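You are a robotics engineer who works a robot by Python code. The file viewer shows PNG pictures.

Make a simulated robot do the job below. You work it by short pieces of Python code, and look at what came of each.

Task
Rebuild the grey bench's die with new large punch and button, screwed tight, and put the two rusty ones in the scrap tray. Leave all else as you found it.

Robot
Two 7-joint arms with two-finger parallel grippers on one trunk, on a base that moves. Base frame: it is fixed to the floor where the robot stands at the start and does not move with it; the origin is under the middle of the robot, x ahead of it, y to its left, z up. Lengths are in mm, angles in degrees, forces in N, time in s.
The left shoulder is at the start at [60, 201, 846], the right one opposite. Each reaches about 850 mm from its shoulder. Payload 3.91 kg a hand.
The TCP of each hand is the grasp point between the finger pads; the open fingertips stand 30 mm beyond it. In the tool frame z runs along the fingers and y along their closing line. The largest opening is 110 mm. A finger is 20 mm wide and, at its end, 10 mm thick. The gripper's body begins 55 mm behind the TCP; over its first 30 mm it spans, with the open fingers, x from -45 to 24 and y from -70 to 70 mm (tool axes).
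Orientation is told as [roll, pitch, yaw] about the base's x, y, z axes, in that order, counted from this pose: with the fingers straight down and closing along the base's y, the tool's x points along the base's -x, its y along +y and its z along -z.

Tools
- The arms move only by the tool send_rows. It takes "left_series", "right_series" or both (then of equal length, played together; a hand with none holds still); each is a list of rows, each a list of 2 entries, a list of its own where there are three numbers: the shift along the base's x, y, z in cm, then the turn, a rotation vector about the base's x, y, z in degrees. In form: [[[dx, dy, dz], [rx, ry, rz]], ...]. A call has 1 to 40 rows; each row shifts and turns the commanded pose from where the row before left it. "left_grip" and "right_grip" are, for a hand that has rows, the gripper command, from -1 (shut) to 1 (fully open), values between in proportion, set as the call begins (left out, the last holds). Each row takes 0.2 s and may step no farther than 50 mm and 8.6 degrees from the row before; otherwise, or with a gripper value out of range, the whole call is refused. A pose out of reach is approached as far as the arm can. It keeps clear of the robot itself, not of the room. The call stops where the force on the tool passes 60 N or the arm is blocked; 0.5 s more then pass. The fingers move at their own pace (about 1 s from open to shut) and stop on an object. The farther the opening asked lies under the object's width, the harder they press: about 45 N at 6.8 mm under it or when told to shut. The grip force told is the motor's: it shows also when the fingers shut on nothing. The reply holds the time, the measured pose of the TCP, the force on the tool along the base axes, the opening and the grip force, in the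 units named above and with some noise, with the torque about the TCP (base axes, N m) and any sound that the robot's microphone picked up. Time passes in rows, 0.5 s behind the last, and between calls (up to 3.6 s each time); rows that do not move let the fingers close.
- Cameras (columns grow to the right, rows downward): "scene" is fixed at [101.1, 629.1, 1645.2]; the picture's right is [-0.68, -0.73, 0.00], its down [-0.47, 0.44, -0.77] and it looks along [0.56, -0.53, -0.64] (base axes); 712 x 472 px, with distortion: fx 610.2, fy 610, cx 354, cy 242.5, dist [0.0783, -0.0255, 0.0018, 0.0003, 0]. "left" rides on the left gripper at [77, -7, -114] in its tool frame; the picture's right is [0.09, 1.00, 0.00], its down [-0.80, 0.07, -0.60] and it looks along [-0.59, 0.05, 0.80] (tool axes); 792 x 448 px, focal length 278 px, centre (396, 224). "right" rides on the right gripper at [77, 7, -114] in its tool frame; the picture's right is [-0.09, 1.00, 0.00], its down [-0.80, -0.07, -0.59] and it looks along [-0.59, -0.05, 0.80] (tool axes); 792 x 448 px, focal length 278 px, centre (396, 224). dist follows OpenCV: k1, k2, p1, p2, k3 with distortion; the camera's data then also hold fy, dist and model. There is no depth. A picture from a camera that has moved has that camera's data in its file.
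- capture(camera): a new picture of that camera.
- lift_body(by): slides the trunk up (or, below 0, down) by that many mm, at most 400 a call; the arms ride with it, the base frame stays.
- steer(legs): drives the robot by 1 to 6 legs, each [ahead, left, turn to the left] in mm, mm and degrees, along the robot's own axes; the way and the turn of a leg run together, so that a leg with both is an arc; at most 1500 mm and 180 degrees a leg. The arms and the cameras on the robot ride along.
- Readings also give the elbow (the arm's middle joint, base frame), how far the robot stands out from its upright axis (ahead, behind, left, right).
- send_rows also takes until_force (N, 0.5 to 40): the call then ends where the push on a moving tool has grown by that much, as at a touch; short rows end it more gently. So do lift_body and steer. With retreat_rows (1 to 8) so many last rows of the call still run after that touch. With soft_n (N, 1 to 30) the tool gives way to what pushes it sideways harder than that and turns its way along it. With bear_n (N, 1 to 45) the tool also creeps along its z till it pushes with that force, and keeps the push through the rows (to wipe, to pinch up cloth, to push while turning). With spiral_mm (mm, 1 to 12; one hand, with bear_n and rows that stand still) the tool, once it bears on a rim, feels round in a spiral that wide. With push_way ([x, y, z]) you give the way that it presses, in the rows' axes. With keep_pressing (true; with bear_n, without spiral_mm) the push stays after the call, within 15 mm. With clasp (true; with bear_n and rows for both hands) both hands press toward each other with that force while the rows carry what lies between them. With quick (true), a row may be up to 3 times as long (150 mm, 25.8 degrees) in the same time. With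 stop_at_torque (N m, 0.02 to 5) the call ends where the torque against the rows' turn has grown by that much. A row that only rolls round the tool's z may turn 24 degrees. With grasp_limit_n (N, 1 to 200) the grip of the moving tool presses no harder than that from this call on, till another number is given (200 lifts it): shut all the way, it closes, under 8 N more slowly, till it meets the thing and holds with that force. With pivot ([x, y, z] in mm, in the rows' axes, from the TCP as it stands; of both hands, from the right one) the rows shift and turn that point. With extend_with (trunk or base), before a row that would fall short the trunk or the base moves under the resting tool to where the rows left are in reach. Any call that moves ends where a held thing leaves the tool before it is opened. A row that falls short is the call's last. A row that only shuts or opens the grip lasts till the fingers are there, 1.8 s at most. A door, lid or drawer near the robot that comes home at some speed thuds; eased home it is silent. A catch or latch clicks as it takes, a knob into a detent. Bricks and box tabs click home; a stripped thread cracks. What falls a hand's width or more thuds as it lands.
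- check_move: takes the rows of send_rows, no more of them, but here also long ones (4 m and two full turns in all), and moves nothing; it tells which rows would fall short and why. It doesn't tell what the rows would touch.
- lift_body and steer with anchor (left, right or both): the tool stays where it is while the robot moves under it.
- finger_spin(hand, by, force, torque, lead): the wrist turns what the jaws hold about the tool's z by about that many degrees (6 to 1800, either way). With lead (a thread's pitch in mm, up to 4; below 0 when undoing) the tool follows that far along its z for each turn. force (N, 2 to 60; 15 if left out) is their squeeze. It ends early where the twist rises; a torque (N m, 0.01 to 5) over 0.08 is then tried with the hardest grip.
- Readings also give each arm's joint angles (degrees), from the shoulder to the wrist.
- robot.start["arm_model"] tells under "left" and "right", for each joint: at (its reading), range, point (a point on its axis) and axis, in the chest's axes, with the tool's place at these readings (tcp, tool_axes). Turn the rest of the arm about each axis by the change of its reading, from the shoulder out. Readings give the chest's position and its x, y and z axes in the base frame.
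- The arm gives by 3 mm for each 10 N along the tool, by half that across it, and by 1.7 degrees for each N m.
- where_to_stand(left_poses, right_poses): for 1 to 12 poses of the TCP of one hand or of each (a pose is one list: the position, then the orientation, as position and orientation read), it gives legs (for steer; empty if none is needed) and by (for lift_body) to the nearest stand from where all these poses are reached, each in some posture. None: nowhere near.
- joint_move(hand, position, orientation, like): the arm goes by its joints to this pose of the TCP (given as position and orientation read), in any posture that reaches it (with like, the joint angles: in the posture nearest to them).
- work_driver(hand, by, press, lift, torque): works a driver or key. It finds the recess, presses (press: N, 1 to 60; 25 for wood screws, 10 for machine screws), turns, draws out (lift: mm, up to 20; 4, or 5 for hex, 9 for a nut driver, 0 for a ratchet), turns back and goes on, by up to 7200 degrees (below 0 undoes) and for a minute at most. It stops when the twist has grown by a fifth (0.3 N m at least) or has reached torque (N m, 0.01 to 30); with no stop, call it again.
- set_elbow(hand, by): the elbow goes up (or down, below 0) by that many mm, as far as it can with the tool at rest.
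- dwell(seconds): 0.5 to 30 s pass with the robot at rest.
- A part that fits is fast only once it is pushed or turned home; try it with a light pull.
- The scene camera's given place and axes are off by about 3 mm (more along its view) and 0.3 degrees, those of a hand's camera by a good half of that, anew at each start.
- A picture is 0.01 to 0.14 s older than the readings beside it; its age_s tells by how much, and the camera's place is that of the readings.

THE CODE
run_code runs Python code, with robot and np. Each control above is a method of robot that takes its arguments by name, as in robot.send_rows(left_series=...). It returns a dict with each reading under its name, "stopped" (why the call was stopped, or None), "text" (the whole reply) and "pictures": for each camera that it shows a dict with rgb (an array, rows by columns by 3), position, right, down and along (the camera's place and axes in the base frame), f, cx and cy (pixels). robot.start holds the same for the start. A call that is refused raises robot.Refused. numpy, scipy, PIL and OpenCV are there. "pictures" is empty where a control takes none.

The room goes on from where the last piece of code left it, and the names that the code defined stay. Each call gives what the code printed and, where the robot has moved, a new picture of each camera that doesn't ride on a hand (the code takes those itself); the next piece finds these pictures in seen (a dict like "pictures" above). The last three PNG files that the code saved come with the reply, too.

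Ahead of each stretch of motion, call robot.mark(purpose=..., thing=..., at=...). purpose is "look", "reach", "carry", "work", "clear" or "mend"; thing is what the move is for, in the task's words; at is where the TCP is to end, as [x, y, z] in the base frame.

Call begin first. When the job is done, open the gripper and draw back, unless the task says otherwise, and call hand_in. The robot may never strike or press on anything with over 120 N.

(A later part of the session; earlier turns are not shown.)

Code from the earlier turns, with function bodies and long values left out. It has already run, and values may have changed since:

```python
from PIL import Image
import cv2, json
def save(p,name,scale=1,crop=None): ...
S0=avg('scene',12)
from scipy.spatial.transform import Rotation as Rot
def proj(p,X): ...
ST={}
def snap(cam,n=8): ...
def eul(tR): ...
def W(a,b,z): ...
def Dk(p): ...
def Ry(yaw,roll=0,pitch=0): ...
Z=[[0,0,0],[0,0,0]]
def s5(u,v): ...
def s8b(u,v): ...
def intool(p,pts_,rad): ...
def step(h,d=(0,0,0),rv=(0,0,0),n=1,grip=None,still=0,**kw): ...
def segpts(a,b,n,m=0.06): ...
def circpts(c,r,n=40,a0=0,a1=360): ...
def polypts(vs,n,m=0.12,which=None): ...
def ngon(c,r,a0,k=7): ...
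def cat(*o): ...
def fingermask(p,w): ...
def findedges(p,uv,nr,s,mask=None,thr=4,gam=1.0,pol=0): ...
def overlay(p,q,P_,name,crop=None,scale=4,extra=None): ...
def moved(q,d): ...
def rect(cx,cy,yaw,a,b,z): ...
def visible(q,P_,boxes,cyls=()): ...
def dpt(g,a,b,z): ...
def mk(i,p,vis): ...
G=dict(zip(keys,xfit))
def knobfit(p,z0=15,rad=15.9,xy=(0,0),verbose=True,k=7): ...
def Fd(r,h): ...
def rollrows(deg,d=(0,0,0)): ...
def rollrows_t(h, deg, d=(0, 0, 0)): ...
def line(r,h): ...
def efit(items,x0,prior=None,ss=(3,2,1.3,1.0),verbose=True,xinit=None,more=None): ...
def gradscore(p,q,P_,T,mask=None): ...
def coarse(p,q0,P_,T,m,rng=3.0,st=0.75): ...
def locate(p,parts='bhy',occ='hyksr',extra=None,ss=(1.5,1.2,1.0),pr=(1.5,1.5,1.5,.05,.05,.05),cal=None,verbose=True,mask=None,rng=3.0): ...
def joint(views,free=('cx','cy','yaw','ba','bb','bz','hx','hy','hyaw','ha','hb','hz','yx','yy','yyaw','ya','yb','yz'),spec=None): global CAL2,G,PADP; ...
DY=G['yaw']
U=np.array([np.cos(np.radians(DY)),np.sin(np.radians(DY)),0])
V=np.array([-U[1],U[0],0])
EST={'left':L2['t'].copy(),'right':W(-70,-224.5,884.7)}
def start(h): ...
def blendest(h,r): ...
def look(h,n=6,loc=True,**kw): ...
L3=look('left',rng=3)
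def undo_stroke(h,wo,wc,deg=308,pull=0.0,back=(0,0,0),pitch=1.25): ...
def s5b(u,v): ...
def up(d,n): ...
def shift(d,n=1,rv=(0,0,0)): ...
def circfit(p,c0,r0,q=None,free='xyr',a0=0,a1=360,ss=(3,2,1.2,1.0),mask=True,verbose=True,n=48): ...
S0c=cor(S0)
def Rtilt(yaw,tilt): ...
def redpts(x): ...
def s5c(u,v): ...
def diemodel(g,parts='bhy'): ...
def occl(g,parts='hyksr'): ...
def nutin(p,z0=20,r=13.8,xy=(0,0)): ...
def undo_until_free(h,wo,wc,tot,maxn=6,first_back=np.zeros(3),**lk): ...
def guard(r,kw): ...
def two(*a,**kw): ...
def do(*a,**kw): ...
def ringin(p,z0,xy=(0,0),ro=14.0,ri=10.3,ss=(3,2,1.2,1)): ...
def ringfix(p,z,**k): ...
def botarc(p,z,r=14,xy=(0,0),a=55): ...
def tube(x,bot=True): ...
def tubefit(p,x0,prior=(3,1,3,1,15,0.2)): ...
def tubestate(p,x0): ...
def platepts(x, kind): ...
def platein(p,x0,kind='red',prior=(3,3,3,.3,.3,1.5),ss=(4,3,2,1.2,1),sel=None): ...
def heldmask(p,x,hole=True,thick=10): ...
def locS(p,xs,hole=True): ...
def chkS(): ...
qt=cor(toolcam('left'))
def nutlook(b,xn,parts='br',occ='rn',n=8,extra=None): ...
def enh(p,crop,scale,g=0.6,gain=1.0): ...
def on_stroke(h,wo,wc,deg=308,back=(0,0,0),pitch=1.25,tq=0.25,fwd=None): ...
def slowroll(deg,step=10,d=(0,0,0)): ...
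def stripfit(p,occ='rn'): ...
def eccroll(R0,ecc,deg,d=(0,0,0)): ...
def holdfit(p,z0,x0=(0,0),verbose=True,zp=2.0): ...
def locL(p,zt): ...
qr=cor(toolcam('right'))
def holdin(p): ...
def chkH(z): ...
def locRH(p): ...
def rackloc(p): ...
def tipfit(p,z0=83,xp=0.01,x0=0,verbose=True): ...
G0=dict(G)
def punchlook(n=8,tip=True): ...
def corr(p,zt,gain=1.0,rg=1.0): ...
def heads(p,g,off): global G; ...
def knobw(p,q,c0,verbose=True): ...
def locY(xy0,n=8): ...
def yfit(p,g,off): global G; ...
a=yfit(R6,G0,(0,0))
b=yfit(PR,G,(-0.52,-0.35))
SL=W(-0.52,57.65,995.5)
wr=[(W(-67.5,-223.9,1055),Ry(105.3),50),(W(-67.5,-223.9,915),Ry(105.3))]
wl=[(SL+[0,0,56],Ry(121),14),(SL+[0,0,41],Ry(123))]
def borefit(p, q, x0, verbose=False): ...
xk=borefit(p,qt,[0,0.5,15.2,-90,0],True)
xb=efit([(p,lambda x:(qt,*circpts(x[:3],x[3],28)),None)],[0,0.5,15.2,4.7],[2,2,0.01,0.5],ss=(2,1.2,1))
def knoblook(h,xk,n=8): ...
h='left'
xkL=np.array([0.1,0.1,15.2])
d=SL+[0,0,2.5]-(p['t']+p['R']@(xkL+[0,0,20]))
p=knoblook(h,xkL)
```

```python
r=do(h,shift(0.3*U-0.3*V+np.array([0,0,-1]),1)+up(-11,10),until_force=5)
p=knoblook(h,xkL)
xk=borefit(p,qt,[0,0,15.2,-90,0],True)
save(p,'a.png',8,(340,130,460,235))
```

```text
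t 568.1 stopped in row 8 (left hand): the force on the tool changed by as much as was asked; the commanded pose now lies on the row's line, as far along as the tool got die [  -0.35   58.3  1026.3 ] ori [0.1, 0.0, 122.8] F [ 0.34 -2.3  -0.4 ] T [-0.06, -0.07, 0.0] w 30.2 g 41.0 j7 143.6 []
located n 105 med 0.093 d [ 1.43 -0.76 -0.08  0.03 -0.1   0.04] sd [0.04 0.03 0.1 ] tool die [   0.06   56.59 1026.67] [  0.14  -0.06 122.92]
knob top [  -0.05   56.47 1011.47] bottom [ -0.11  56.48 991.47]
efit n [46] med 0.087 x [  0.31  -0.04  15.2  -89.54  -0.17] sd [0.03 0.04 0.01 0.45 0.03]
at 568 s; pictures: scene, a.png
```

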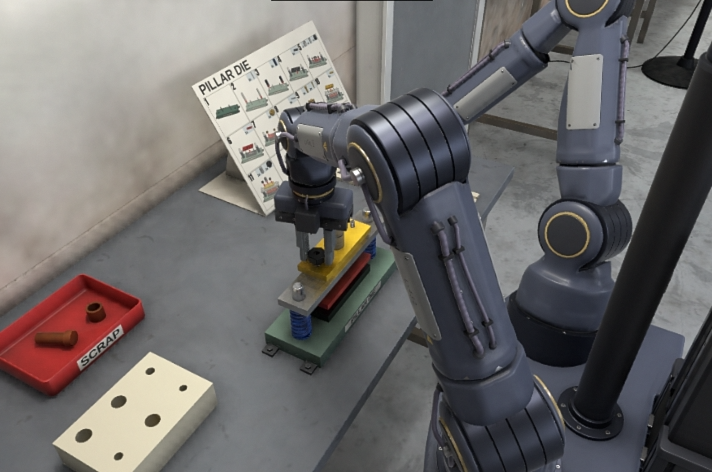

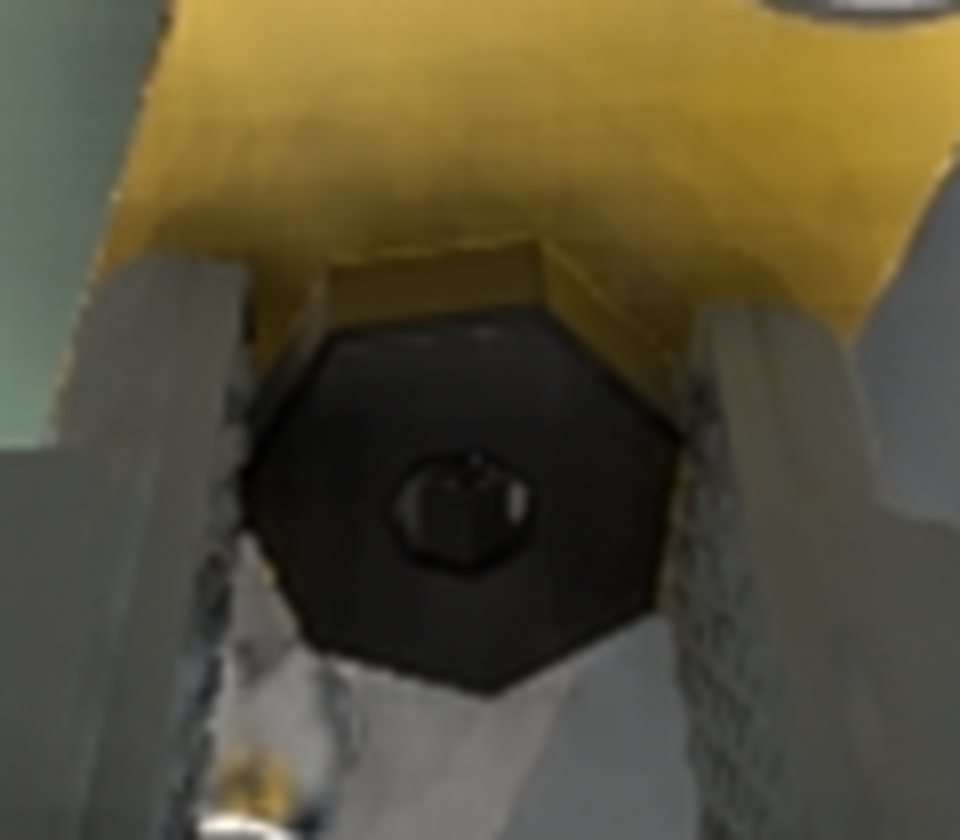

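```python
robot.mark(purpose='work',thing='knob',at=(SL+[0,0,25]).tolist())
ST7=308.57
r=do(h,shift(-0.3*V+np.array([0,0,-1.2]),1)+rollrows(-ST7,[0,0,-1.07]),stop_at_torque=0.3)
p=knoblook(h,xkL,4)
save(p,'a.png',1.5)
```

```text
t 571.4 None die [  -0.52   57.73 1025.6 ] ori [0.0, 0.1, 174.0] F [1.11 1.23 3.5 ] T [-0.02, 0.02, 0.0] w 30.2 g 40.7 j7 -138.3 []
located n 189 med 0.105 d [ 0.95 -0.24 -0.94  0.07  0.09  0.02] sd [0.03 0.04 0.05] tool die [   0.65   57.29 1025.1 ] [ -0.13  -0.06 174.04]
knob top [   0.7    57.19 1009.9 ] bottom [  0.7   57.24 989.9 ]
at 571 s; pictures: scene, a.png
```

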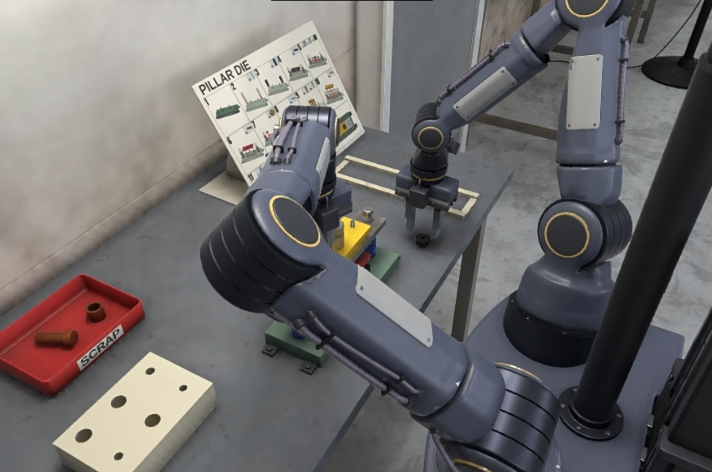

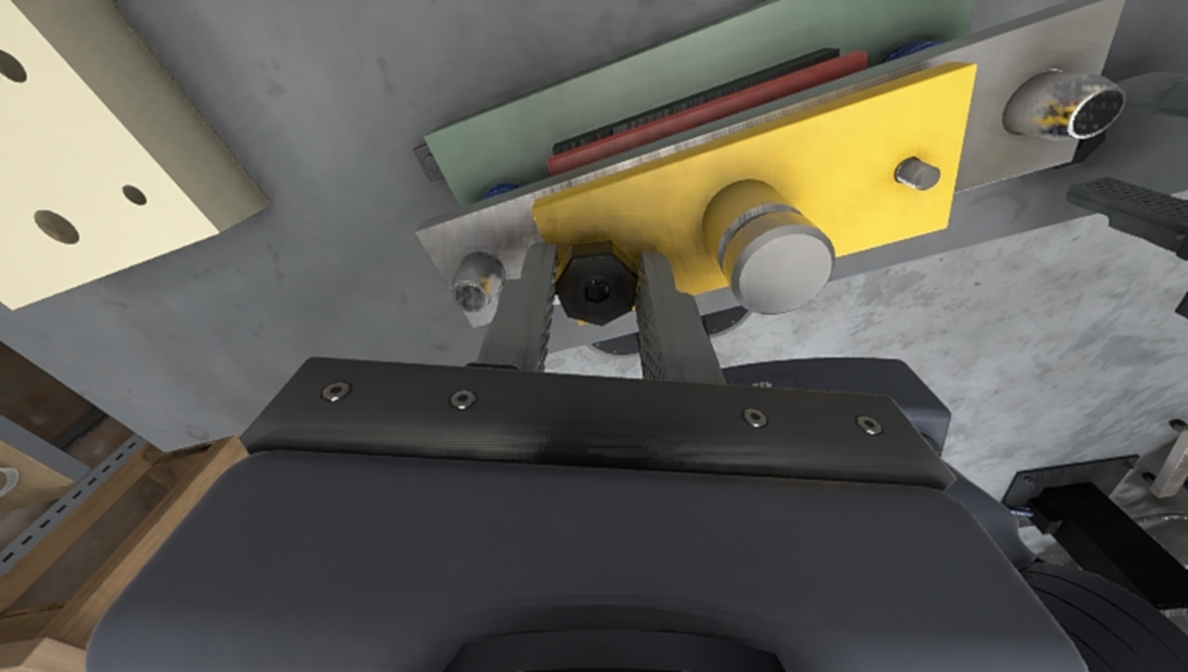

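```python
for i in range(3):
    r=on_stroke(h,40,26,deg=ST7,back=(-0.6*U+0.3*V+[0,0,1.0]) if i==0 else (0,0,0))
    p=knoblook(h,xkL,4)
    if r['stopped']: break
xk=borefit(p,qt,[0,0,15.2,-90,0],True)
save(p,'a.png',8,(340,130,460,235))
```

```text
t 575.3 None die [  -1.47   58.75 1026.1 ] ori [0.0, -0.3, 123.0] F [ 0.13 -1.29 -0.8 ] T [-0.02, 0.02, 0.0] w 40.0 g 0.1 j7 144.1 []
 t 579.3 None die [  -1.08   59.99 1025.3 ] ori [0.0, 0.1, 174.1] F [ 0.46 -3.28 -0.3 ] T [0.05, 0.0, 0.05] w 30.3 g 26.1 j7 -138.1 []
located n 189 med 0.106 d [ 1.89 -0.45  0.09  0.11  0.16 -0.03] sd [0.04 0.05 0.05] tool die [  -0.36   57.89 1024.14] [ -0.02  -0.06 174.15]
knob top [  -0.31   57.77 1008.94] bottom [ -0.33  57.79 988.94]
 t 583.2 None die [  -1.18   60.02 1025.3 ] ori [0.0, -0.4, 123.0] F [-0.1   0.03  0.4 ] T [0.02, 0.02, -0.06] w 39.7 g 0.1 j7 143.6 []
 t 587.3 None die [  -1.78   58.42 1022.4 ] ori [-0.2, -0.2, 174.2] F [-2.32  0.29  2.6 ] T [0.0, -0.02, 0.02] w 30.7 g 26.7 j7 -137.7 []
located n 186 med 0.116 d [ 0.88 -0.73  0.09  0.08  0.14 -0.01] sd [0.03 0.04 0.05] tool die [  -1.12   58.11 1022.71] [ -0.22  -0.25 174.24]
knob top [  -1.11   58.05 1007.51] bottom [ -1.16  58.16 987.51]
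 t 591.0 None die [  -1.31   57.55 1021.9 ] ori [-0.1, -0.4, 123.0] F [-0.27 -0.54 -0.6 ] T [0.02, 0.0, 0.01] w 39.7 g 0.0 j7 143.9 []
 t 595.1 None die [  -1.25   57.74 1021.4 ] ori [-0.1, 0.2, 174.1] F [ 2.44 -1.59  1.  ] T [0.01, -0.01, -0.01] w 30.3 g 26.3 j7 -137.5 []
located n 188 med 0.111 d [ 2.53 -0.79 -0.13  0.06  0.16  0.04] sd [0.03 0.04 0.05] tool die [  -0.31   57.71 1021.66] [ -0.18  -0.09 174.3 ]
knob top [  -0.26   57.63 1006.46] bottom [ -0.27  57.7  986.46]
efit n [47] med 0.113 x [  0.53  -0.2   15.2  -87.8   -0.69] sd [0.03 0.05 0.01 0.5  0.03]
at 595 s; pictures: scene, a.png
```

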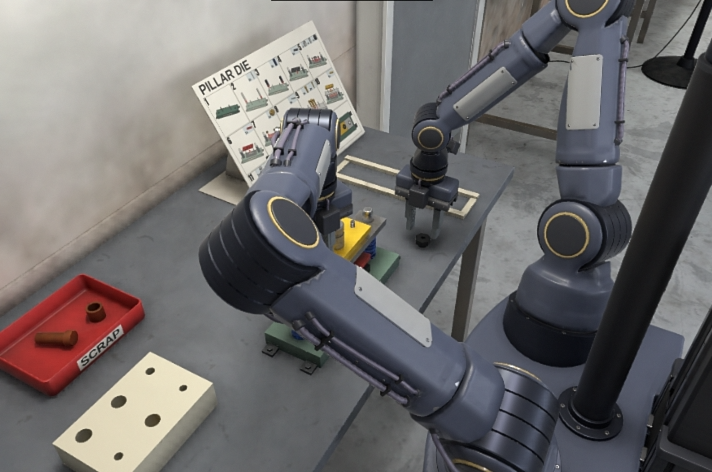

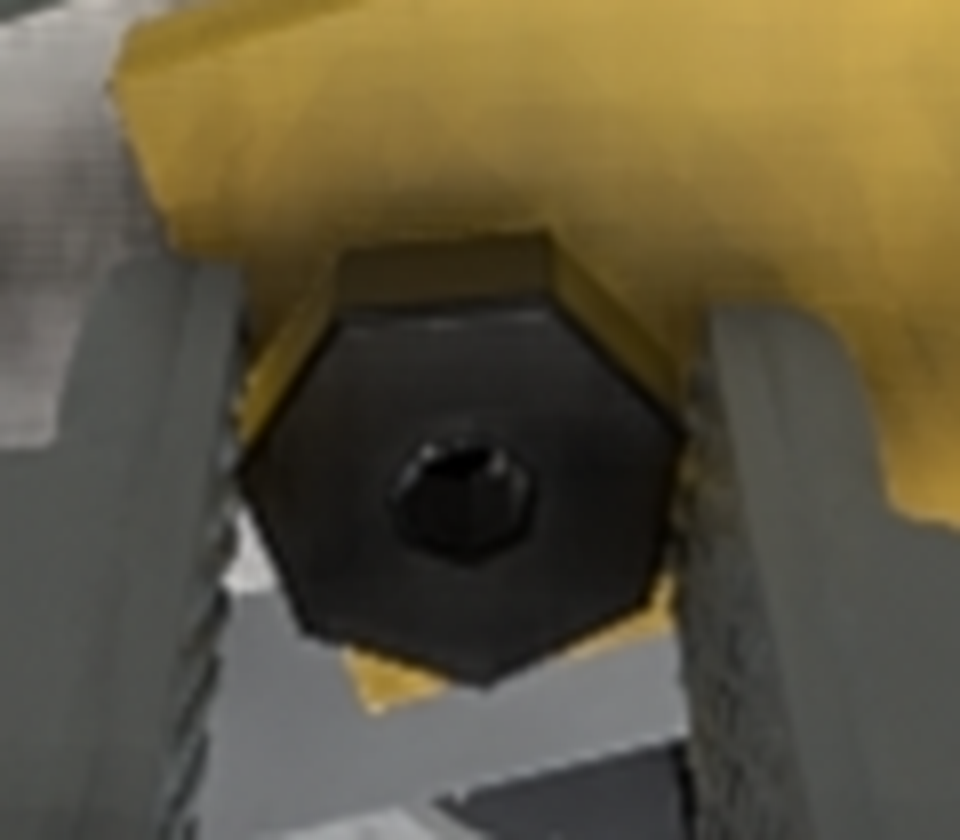

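```python
r=do(h,[Z]*2+rollrows(ST7,[0,0,0.3]),40)
r=do(h,[Z]*3+slowroll(-187,11,[0,0,-0.65])+slowroll(-100,5,[0,0,-0.35]),21,stop_at_torque=0.3)
print(r['stopped'])
p=knoblook(h,xkL,4)
save(p,'a.png',1.5)
```

```text
t 599.0 None die [  -0.64   58.7  1020.9 ] ori [-0.1, 0.0, 123.0] F [0.72 0.3  0.3 ] T [0.03, 0.04, -0.02] w 40.2 g 0.0 j7 143.3 []
 t 607.6 None die [  -0.78   58.95 1020.8 ] ori [-0.4, -0.1, -164.2] F [ 3.44 -1.06  1.  ] T [0.01, -0.04, 0.06] w 30.3 g 39.8 j7 -117.6 []
None
located n 222 med 0.169 d [ 2.25  0.13 -0.11  0.01  0.1   0.08] sd [0.05 0.07 0.06] tool die [  -0.32   57.73 1020.19] [  -0.45   -0.2  -164.09]
knob top [  -0.28   57.75 1004.99] bottom [ -0.35  57.91 984.99]
at 608 s; pictures: scene, a.png
```

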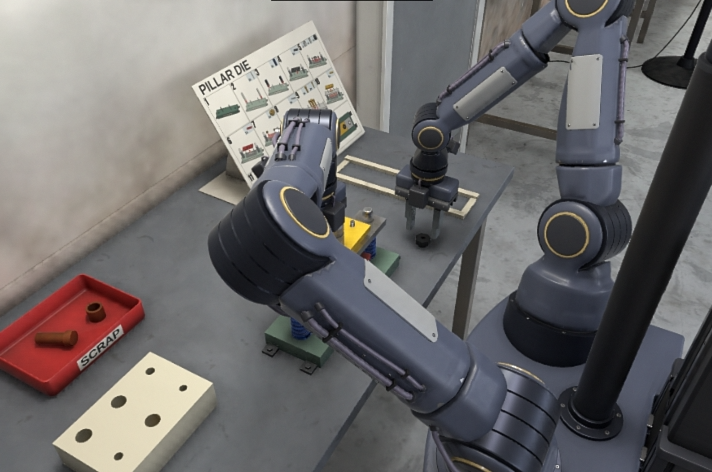

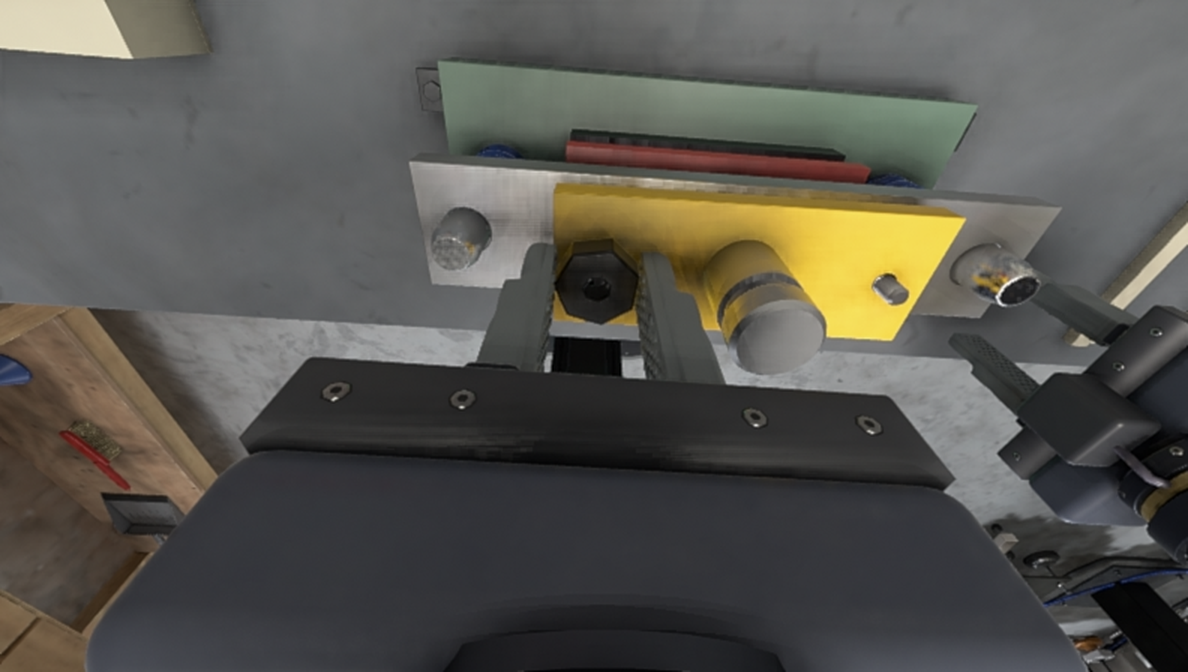

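```python
def kheight(p,S,g=None,off=(0,0),verbose=True):
    best=None
    for a0 in np.arange(0,360/7,5):
        x=efit([(p,lambda x:(p['q'],*polypts(ngon(x[:3],15.6+x[4],x[3],7),10)),fingermask(p,p['w']-1))],[S[0],S[1],1004.5,a0,0],[0.05,0.05,3,10,0.5],ss=(3,2,1.2,1),verbose=False)
        if best is None or efit.med<best[0]: best=(efit.med,x)
    print('knob top z',best[1][2].round(2),'r',(15.6+best[1][4]).round(2),'angle',(best[1][3]%(360/7)).round(1),'med',round(best[0],3),Dk(best[1][:3])); return best[1]
def yfit2(p,g,off):
    global G
    Gs=G; G=g; pc=dict(p)
    locate(pc,parts='bh',occ='hyskr',rng=3.0)
    def geo(x):
        R_=Rot.from_euler('z',DY+x[3],degrees=True).as_matrix()@Rot.from_euler('xy',x[4:6],degrees=True).as_matrix()
        P_,T=polypts([np.array(v,float) for v in([-G['ya'],-G['yb'],0],[G['ya'],-G['yb'],0],[G['ya'],G['yb'],0],[-G['ya'],G['yb'],0])],[16,40,16,40],0.03)
        return W(*x[:3])+P_@R_.T,T@R_.T
    P_,T=geo(np.array([*off,984.3,0,0,0])); v=visible(pc['q'],P_,occl(G,'ks'))
    x=efit([(pc,lambda x:(pc['q'],geo(x)[0][v],geo(x)[1][v]),fingermask(pc,pc['w']))],[*off,984.3,0,0,0],[2,2,3,0.5,1,0.1],ss=(2,1.2,1))
    G=Gs; return pc
p=knoblook(h,xkL,12); pc=yfit2(p,G,(-0.52,-0.35)); k=kheight(pc,SL)
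overlay(pc,pc['q'],polypts(ngon(k[:3],15.6+k[4],k[3],7),10)[0],'a.png',(340,130,460,235),8)
for kk in ('L2','L3'):
    pp=globals()[kk]; pc=yfit2(pp,G0,(0,0)); k=kheight(pc,W(0,58,0))
overlay(pc,pc['q'],polypts(ngon(k[:3],15.6+k[4],k[3],7),10)[0],'b.png',(340,130,460,235),8)
```

```text
located n 222 med 0.176 d [ 2.31  0.03 -0.05  0.04  0.12  0.07] sd [0.05 0.06 0.06] tool die [  -0.29   57.63 1020.25] [  -0.48   -0.21 -164.09]
knob top [  -0.25   57.66 1005.05] bottom [ -0.32  57.83 985.05]
located n 115 med 0.079 d [ 2.09  0.31 -0.17 -0.04  0.06  0.1 ] sd [0.08 0.1  0.09] tool die [  -0.42   57.95 1020.13] [  -0.39   -0.18 -164.07]
efit n [48] med 0.082 x [ -0.23   0.1  985.64   0.34   0.1   -0.01] sd [0.26 0.09 0.8  0.24 0.74 0.09]
knob top z 1004.19 r 15.39 angle 1.1 med 0.185 [  -0.52   57.68 1004.19]
located n 89 med 0.053 d [ 1.56  0.2  -0.26  0.01 -0.03  0.03] sd [0.1  0.15 0.1 ] tool die [  -0.61   57.16 1068.61] [  0.07  -0.46 175.11]
efit n [56] med 0.032 x [ -0.17   0.15 983.89   0.21  -0.52  -0.01] sd [0.07 0.15 0.24 0.1  0.39 0.09]
knob top z 1004.83 r 15.55 angle 41.3 med 0.195 [   0.01   58.03 1004.83]
located n 125 med 0.059 d [-0.29  0.26  0.18  0.01 -0.01  0.07] sd [0.07 0.12 0.08] tool die [   0.01   56.86 1019.17] [  0.01   0.24 175.12]
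efit n [50] med 0.037 x [ -0.02   0.11 984.44   0.03   0.18  -0.02] sd [0.15 0.3  0.5  0.23 0.75 0.09]
knob top z 1003.52 r 16.01 angle 42.7 med 0.175 [   0.09   58.28 1003.52]
at 608 s; pictures: a.png, b.png
```

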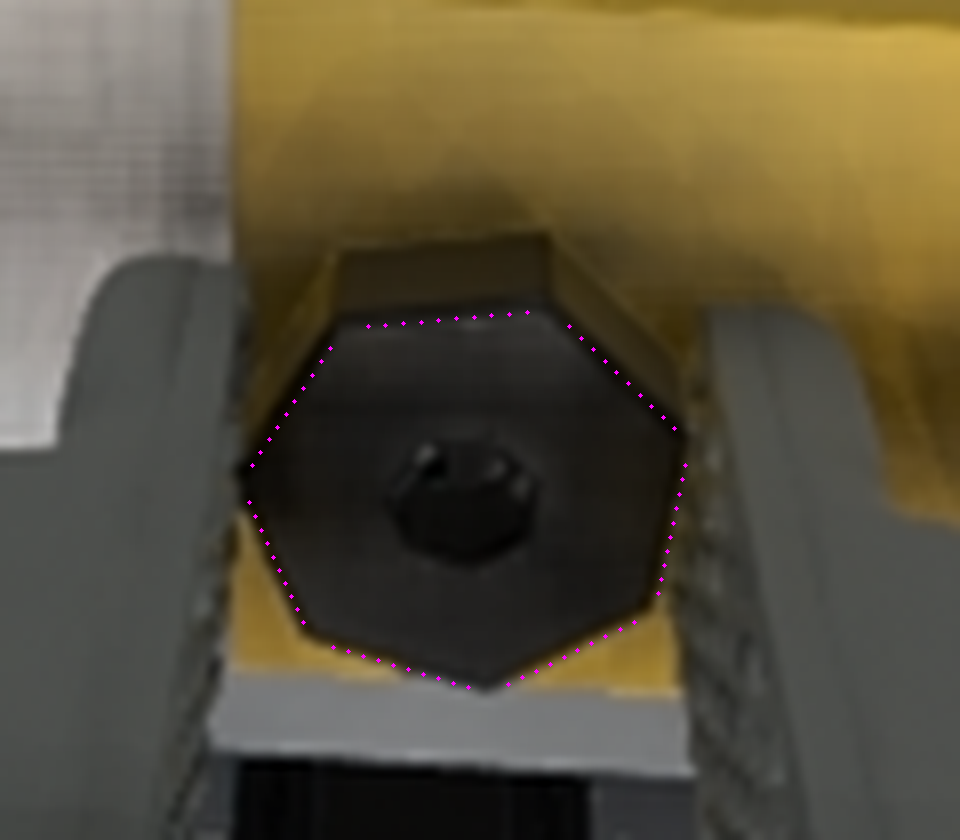

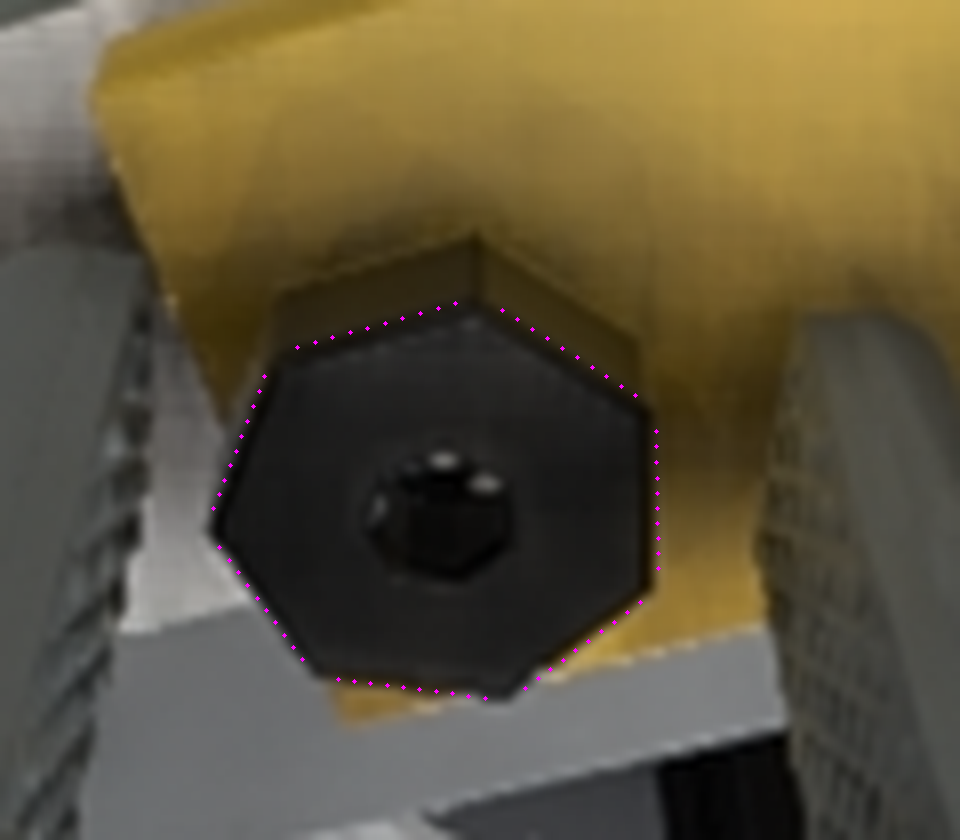

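```python
r=do(h,slowroll(-48,4,[0,0,-0.17]),stop_at_torque=0.3)
print(r['stopped'])
```

```text
t 610.8 None die [  -0.69   59.24 1020.6 ] ori [-0.1, 0.0, 148.1] F [ 1.26  0.35 -2.6 ] T [-0.08, -0.06, 0.0] w 30.2 g 39.6 j7 -161.7 []
None
at 611 s; pictures: scene
```

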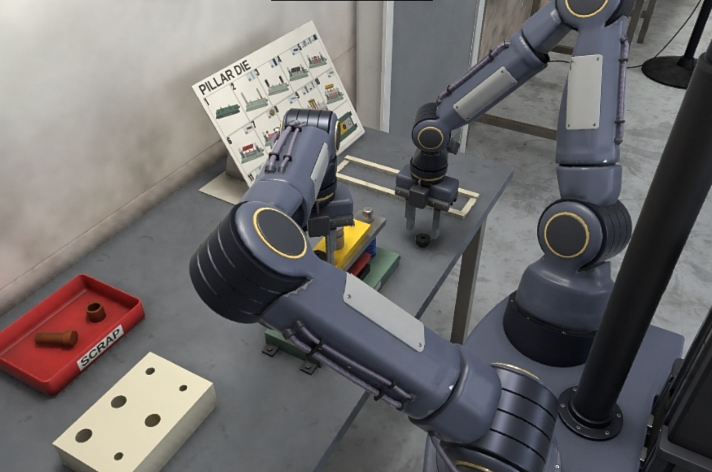

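```python
def ytilt(p,g,off,name=None):
    global G
    Gs=G; G=g; pc=dict(p)
    locate(pc,parts='bh',occ='hyskr',rng=3.0,verbose=False)
    def geo(x):
        R_=Rot.from_euler('z',DY+x[3],degrees=True).as_matrix()@Rot.from_euler('x',x[4],degrees=True).as_matrix()
        P_,T=cat(polypts([np.array(v,float) for v in([-G['ya'],-G['yb'],0],[G['ya'],-G['yb'],0],[G['ya'],G['yb'],0],[-G['ya'],G['yb'],0])],[16,40,16,40],0.03),circpts([0,0,45.3],13.1,40))
        return W(x[0],x[1]+32,x[2])+(P_-[0,32,0])@R_.T,T@R_.T
    P_,T=geo(np.array([*off,984.3,0,0])); v=visible(pc['q'],P_,occl(G,'ks')[1:]); v[-40:]=True
    x=efit([(pc,lambda x:(pc['q'],geo(x)[0][v],geo(x)[1][v]),fingermask(pc,pc['w']))],[*off,984.3,0,0],[0.4,0.4,0.2,0.2,2],ss=(2,1.2,1))
    if name: overlay(pc,pc['q'],geo(x)[0][v][efit.dat[0][2]],name,None,1.8)
    G=Gs; return pc
p1=p
p=snap('left',12); p['w']=ST['left_grip_width']
pc=ytilt(L3,G0,(0,0)); pc=ytilt(p1,G,(-0.52,-0.35)); pc=ytilt(p,G,(-0.52,-0.35),'a.png'); k=kheight(pc,SL); EST['left']=pc['t'].copy(); print(Dk(pc['t']))
s=snap('scene',16); c=(335,195,395,255)
Image.fromarray(np.hstack([enh(S0,c,14,0.9) if 'flt' in S0 else cv2.resize(S0['rgb'][c[1]:c[3],c[0]:c[2]],None,fx=14,fy=14,interpolation=cv2.INTER_CUBIC),enh(s,c,14,0.9)])).save('b.png')
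```

```text
efit n [104] med 0.108 x [ -0.15   0.25 984.18   0.12  -0.15] sd [0.04 0.04 0.07 0.03 0.04]
efit n [99] med 0.163 x [ -0.82   0.16 984.41   0.55  -0.67] sd [0.05 0.05 0.08 0.04 0.05]
efit n [85] med 0.181 x [ -0.97   0.7  983.62   0.43  -1.05] sd [0.05 0.07 0.09 0.06 0.09]
knob top z 1004.35 r 15.47 angle 3.4 med 0.185 [  -0.48   57.69 1004.35]
[  -0.5    58.62 1019.19]
at 611 s; pictures: a.png, b.png
```

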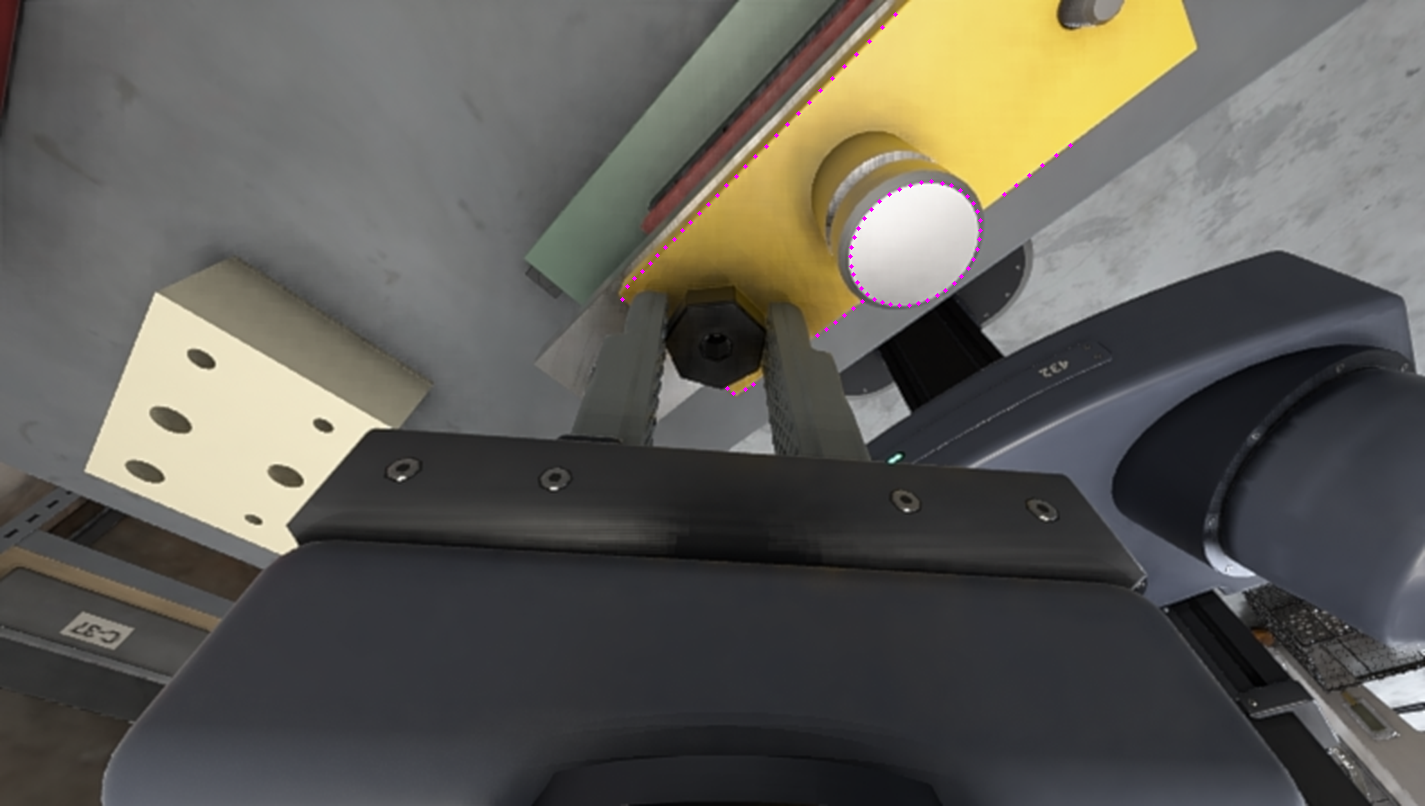

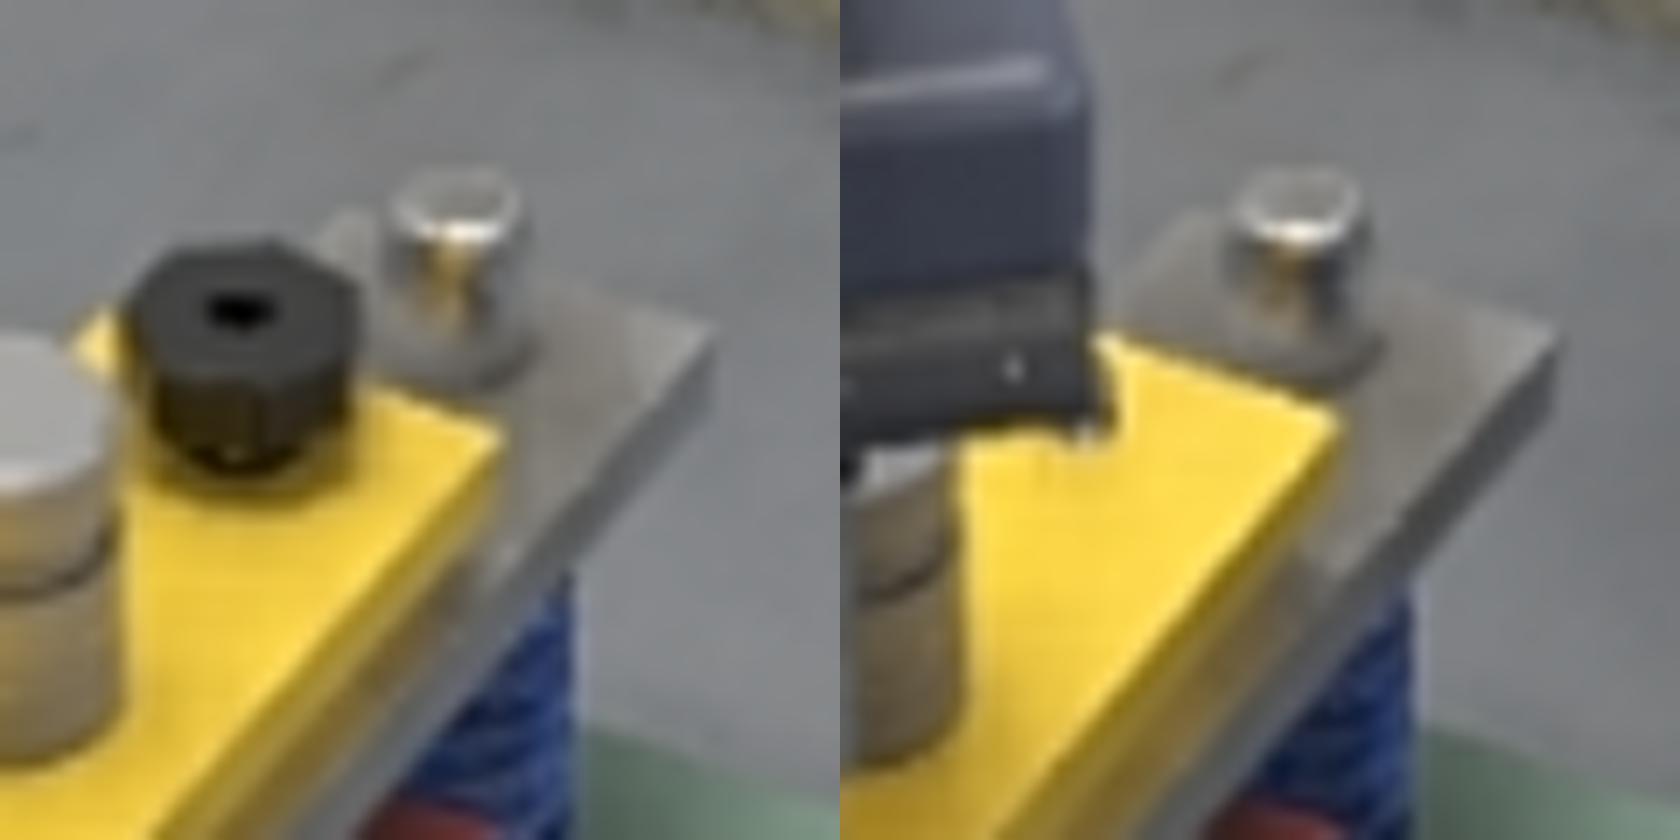

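```python
print([k for k in S0c.keys()], S0c['position'], S0['position'])
def sfit(s,off,name=None,base=False):
    q=dict(S0c)
    def geo(x):
        R_=Rot.from_euler('z',DY+x[3],degrees=True).as_matrix()@Rot.from_euler('x',x[4],degrees=True).as_matrix()
        a=G['ya']; b=G['yb']
        def seg(p0,p1,n): 
            p0=np.array(p0,float); p1=np.array(p1,float); t=np.linspace(0,1,n)[:,None]; return p0+(p1-p0)*t,np.tile((p1-p0)/np.linalg.norm(p1-p0),(n,1))
        P_,T=cat(seg([-a+2,-b,0],[-a+16,-b,0],8),seg([-a,-b+3,0],[-a,-10,0],20),seg([-a,-b+3,-12],[-a,-10,-12],20))
        return W(x[0],x[1]+32,x[2])+(P_-[0,32,0])@R_.T,T@R_.T
    x=efit([(s,lambda x:(q,*geo(x)),None)],[*off,984.3,0,0],[0.2,0.2,0.1,0.3,3],ss=(1.5,1.2,1))
    if name: overlay(s,q,geo(x)[0],name,(320,195,400,275),12)
    return x
sfit(S0,(0,0),'a.png'); sfit(s,(-0.6,-0.2),'b.png')
```

```text
['position', 'right', 'down', 'along', 'f', 'cx', 'cy', 'fy', 'dist', 'model', 'age_s', 'rgb', 'flt', 'cam'] [ 100.46  628.47 1644.75] [ 101.1  629.1 1645.2]
efit n [48] med 0.084 x [  0.06   0.03 984.3    0.27   1.  ] sd [0.16 0.2  0.1  0.16 0.16]
efit n [48] med 0.129 x [ -0.5   -0.13 984.29   0.55  -0.21] sd [0.17 0.2  0.1  0.16 0.17]
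at 611 s; pictures: a.png, b.png
```

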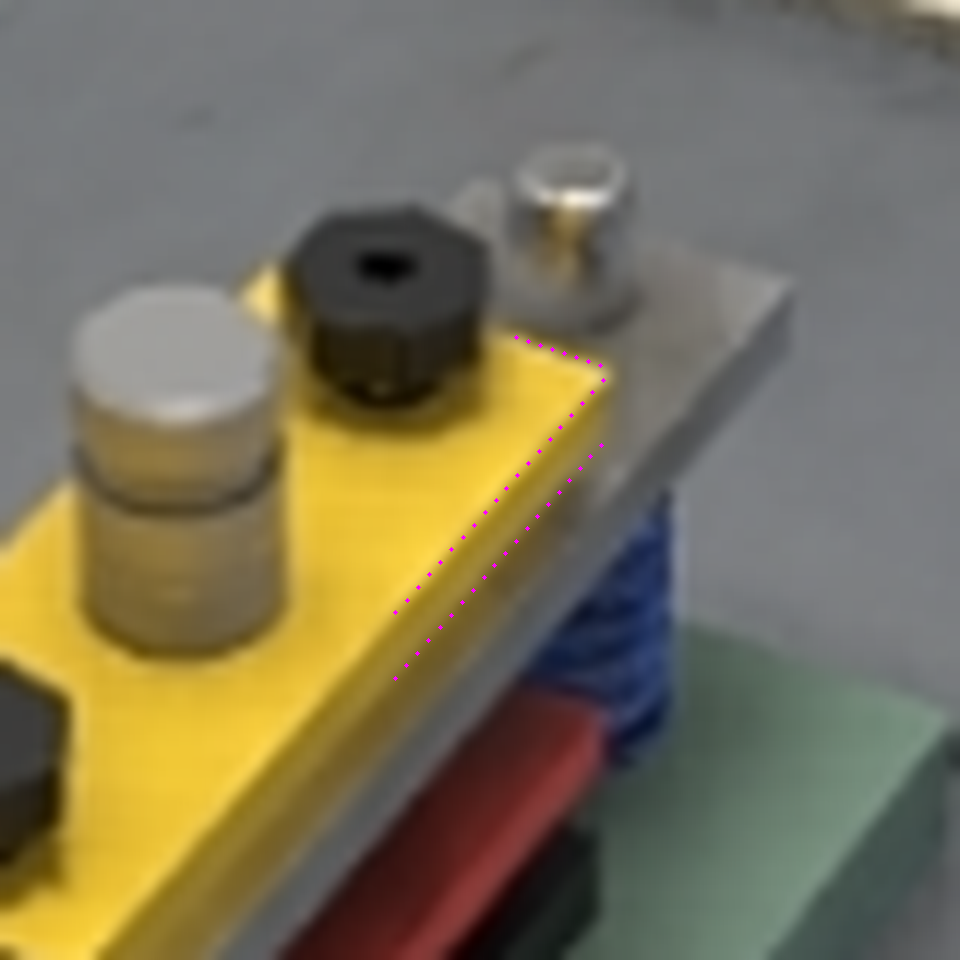

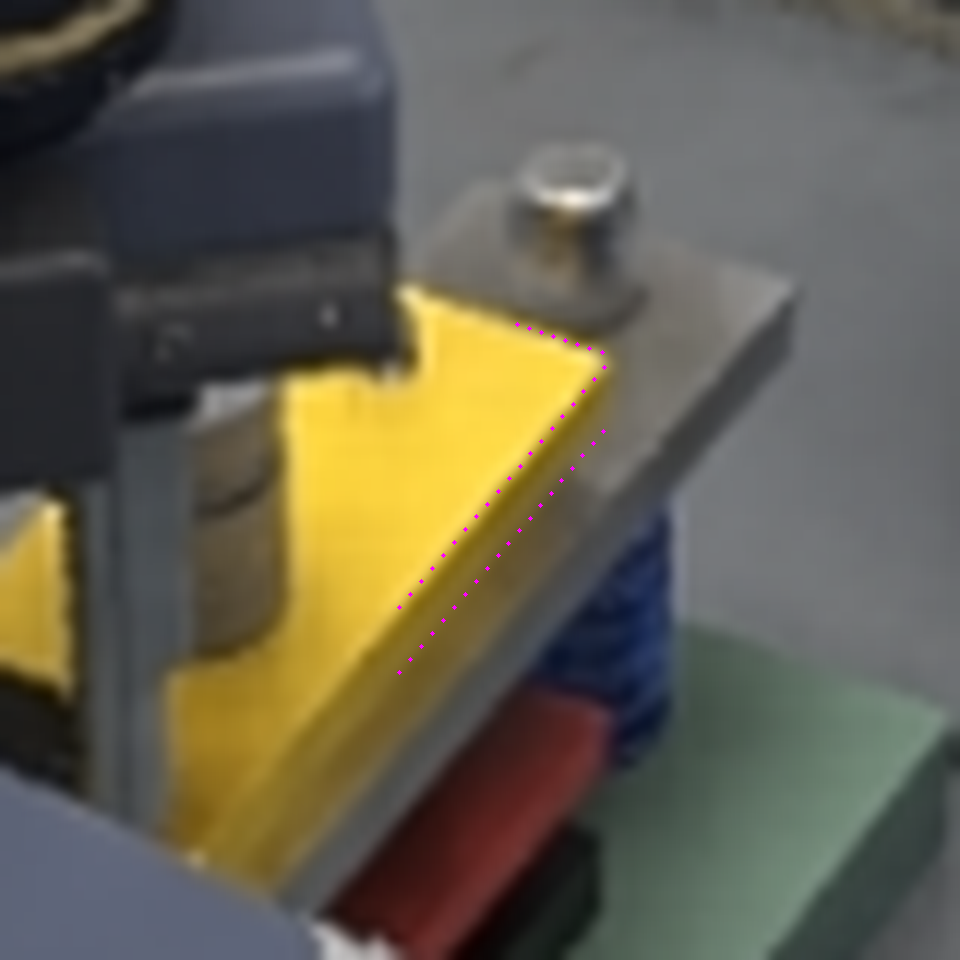

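```python
robot.mark(purpose='mend',thing='knob',at=(SL+[0,0,25]).tolist())
r=do(h,rollrows(150,[0,0,0.2]))
p=snap('left',12); p['w']=ST['left_grip_width']
pc=ytilt(p,G,(-0.52,-0.35),'a.png'); k=kheight(pc,SL); EST['left']=pc['t'].copy(); print(Dk(pc['t']))
s=snap('scene',16); sfit(s,(-0.6,-0.2),'b.png')
```

```text
t 612.6 None die [  -0.39   58.84 1021.2 ] ori [-0.1, -0.2, -62.1] F [ 2.02 -2.29  1.  ] T [0.04, -0.04, -0.02] w 30.2 g 40.2 j7 -25.2 []
efit n [26] med 0.244 x [ -0.68  -0.87 984.43   0.04  -1.27] sd [0.09 0.23 0.18 0.12 0.83]
knob top z 1004.06 r 16.06 angle 0.7 med 0.065 [  -0.48   57.66 1004.06]
[  -0.48   58.03 1021.44]
efit n [23] med 0.397 x [ -0.54  -0.2  984.31   0.03  -2.07] sd [0.2  0.2  0.1  0.3  0.67]
at 613 s; pictures: scene, a.png, b.png
```

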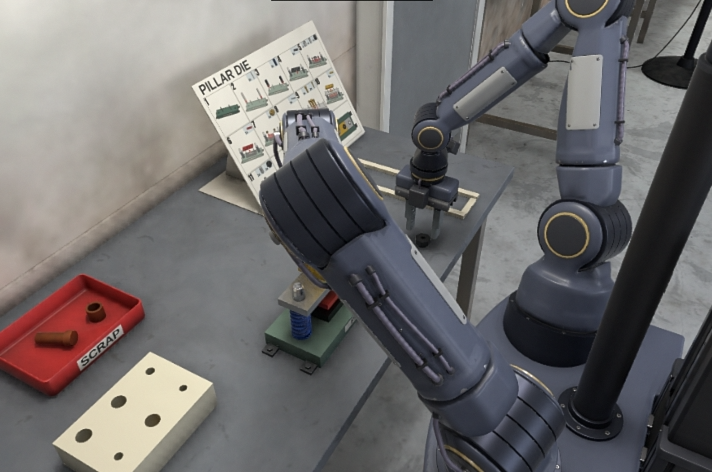

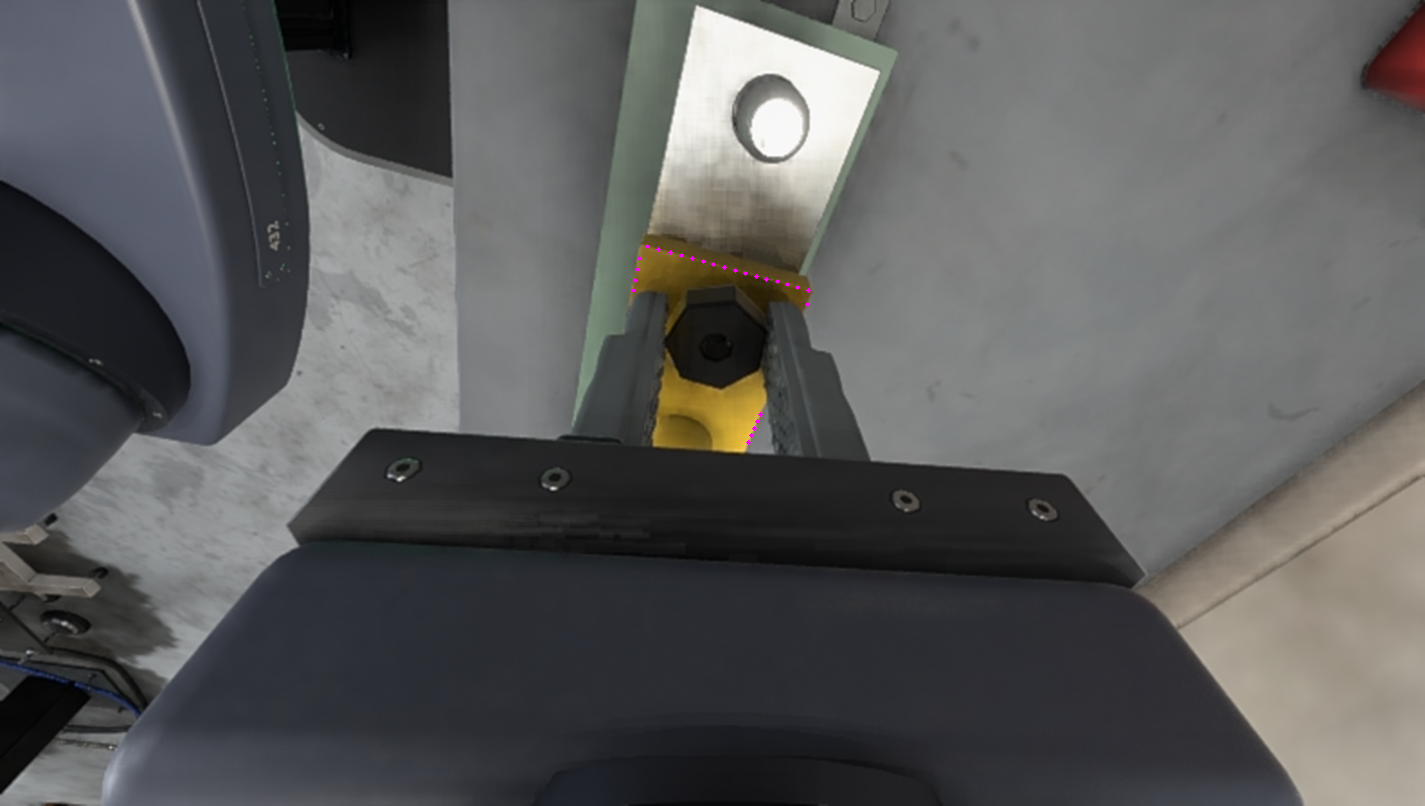

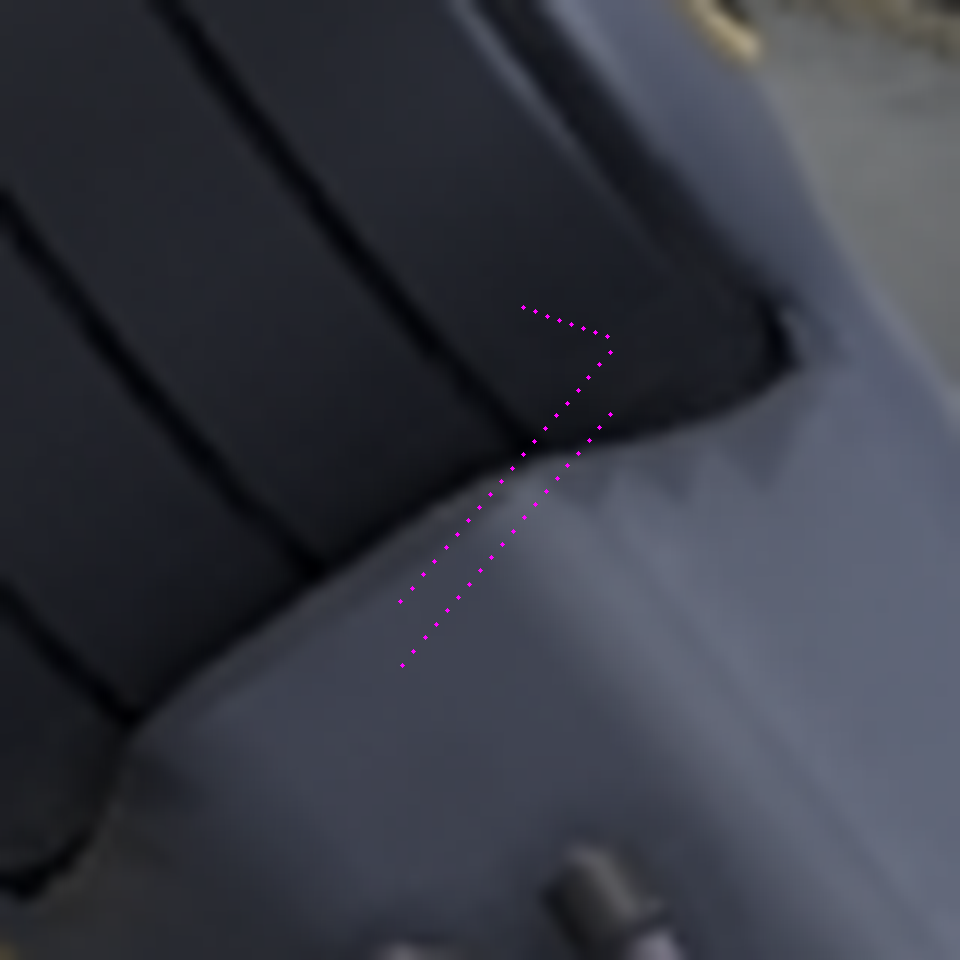

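```python
PR=snap('right',10); PR['w']=ST['right_grip_width']
locate(PR,parts='bh',occ='hr',rng=3.75); 
k=knobw(PR,PR['q'],W(-67.5,-223.9,869.3))
print('vertex vs closing axis',(k[3]-(eul(PR['R'])[2]+90)+360/28)%(360/14)-360/28, (k[3]-(eul(PR['R'])[2]+90)+360/14)%(360/7)-360/14)
overlay(PR,PR['q'],polypts(ngon(k[:3],15.9,k[3],7),10)[0],'a.png',(350,125,450,215),10)
overlay(PR,PR['q'],PR['used'],'b.png',None,1.5)
```

```text
located n 0 med 0.0 d [0. 0. 0. 0. 0. 0.] sd [1.5 1.5 1.5] tool die [ -65.35 -225.01  912.42] [ -0.28   0.16 105.72]
knob [ -67.81 -224.12  869.3 ] angle 16.828358621412036 med 0.11125004567102925
vertex vs closing axis 1.110576807871194 -24.603708906414532
at 613 s; pictures: a.png, b.png
```

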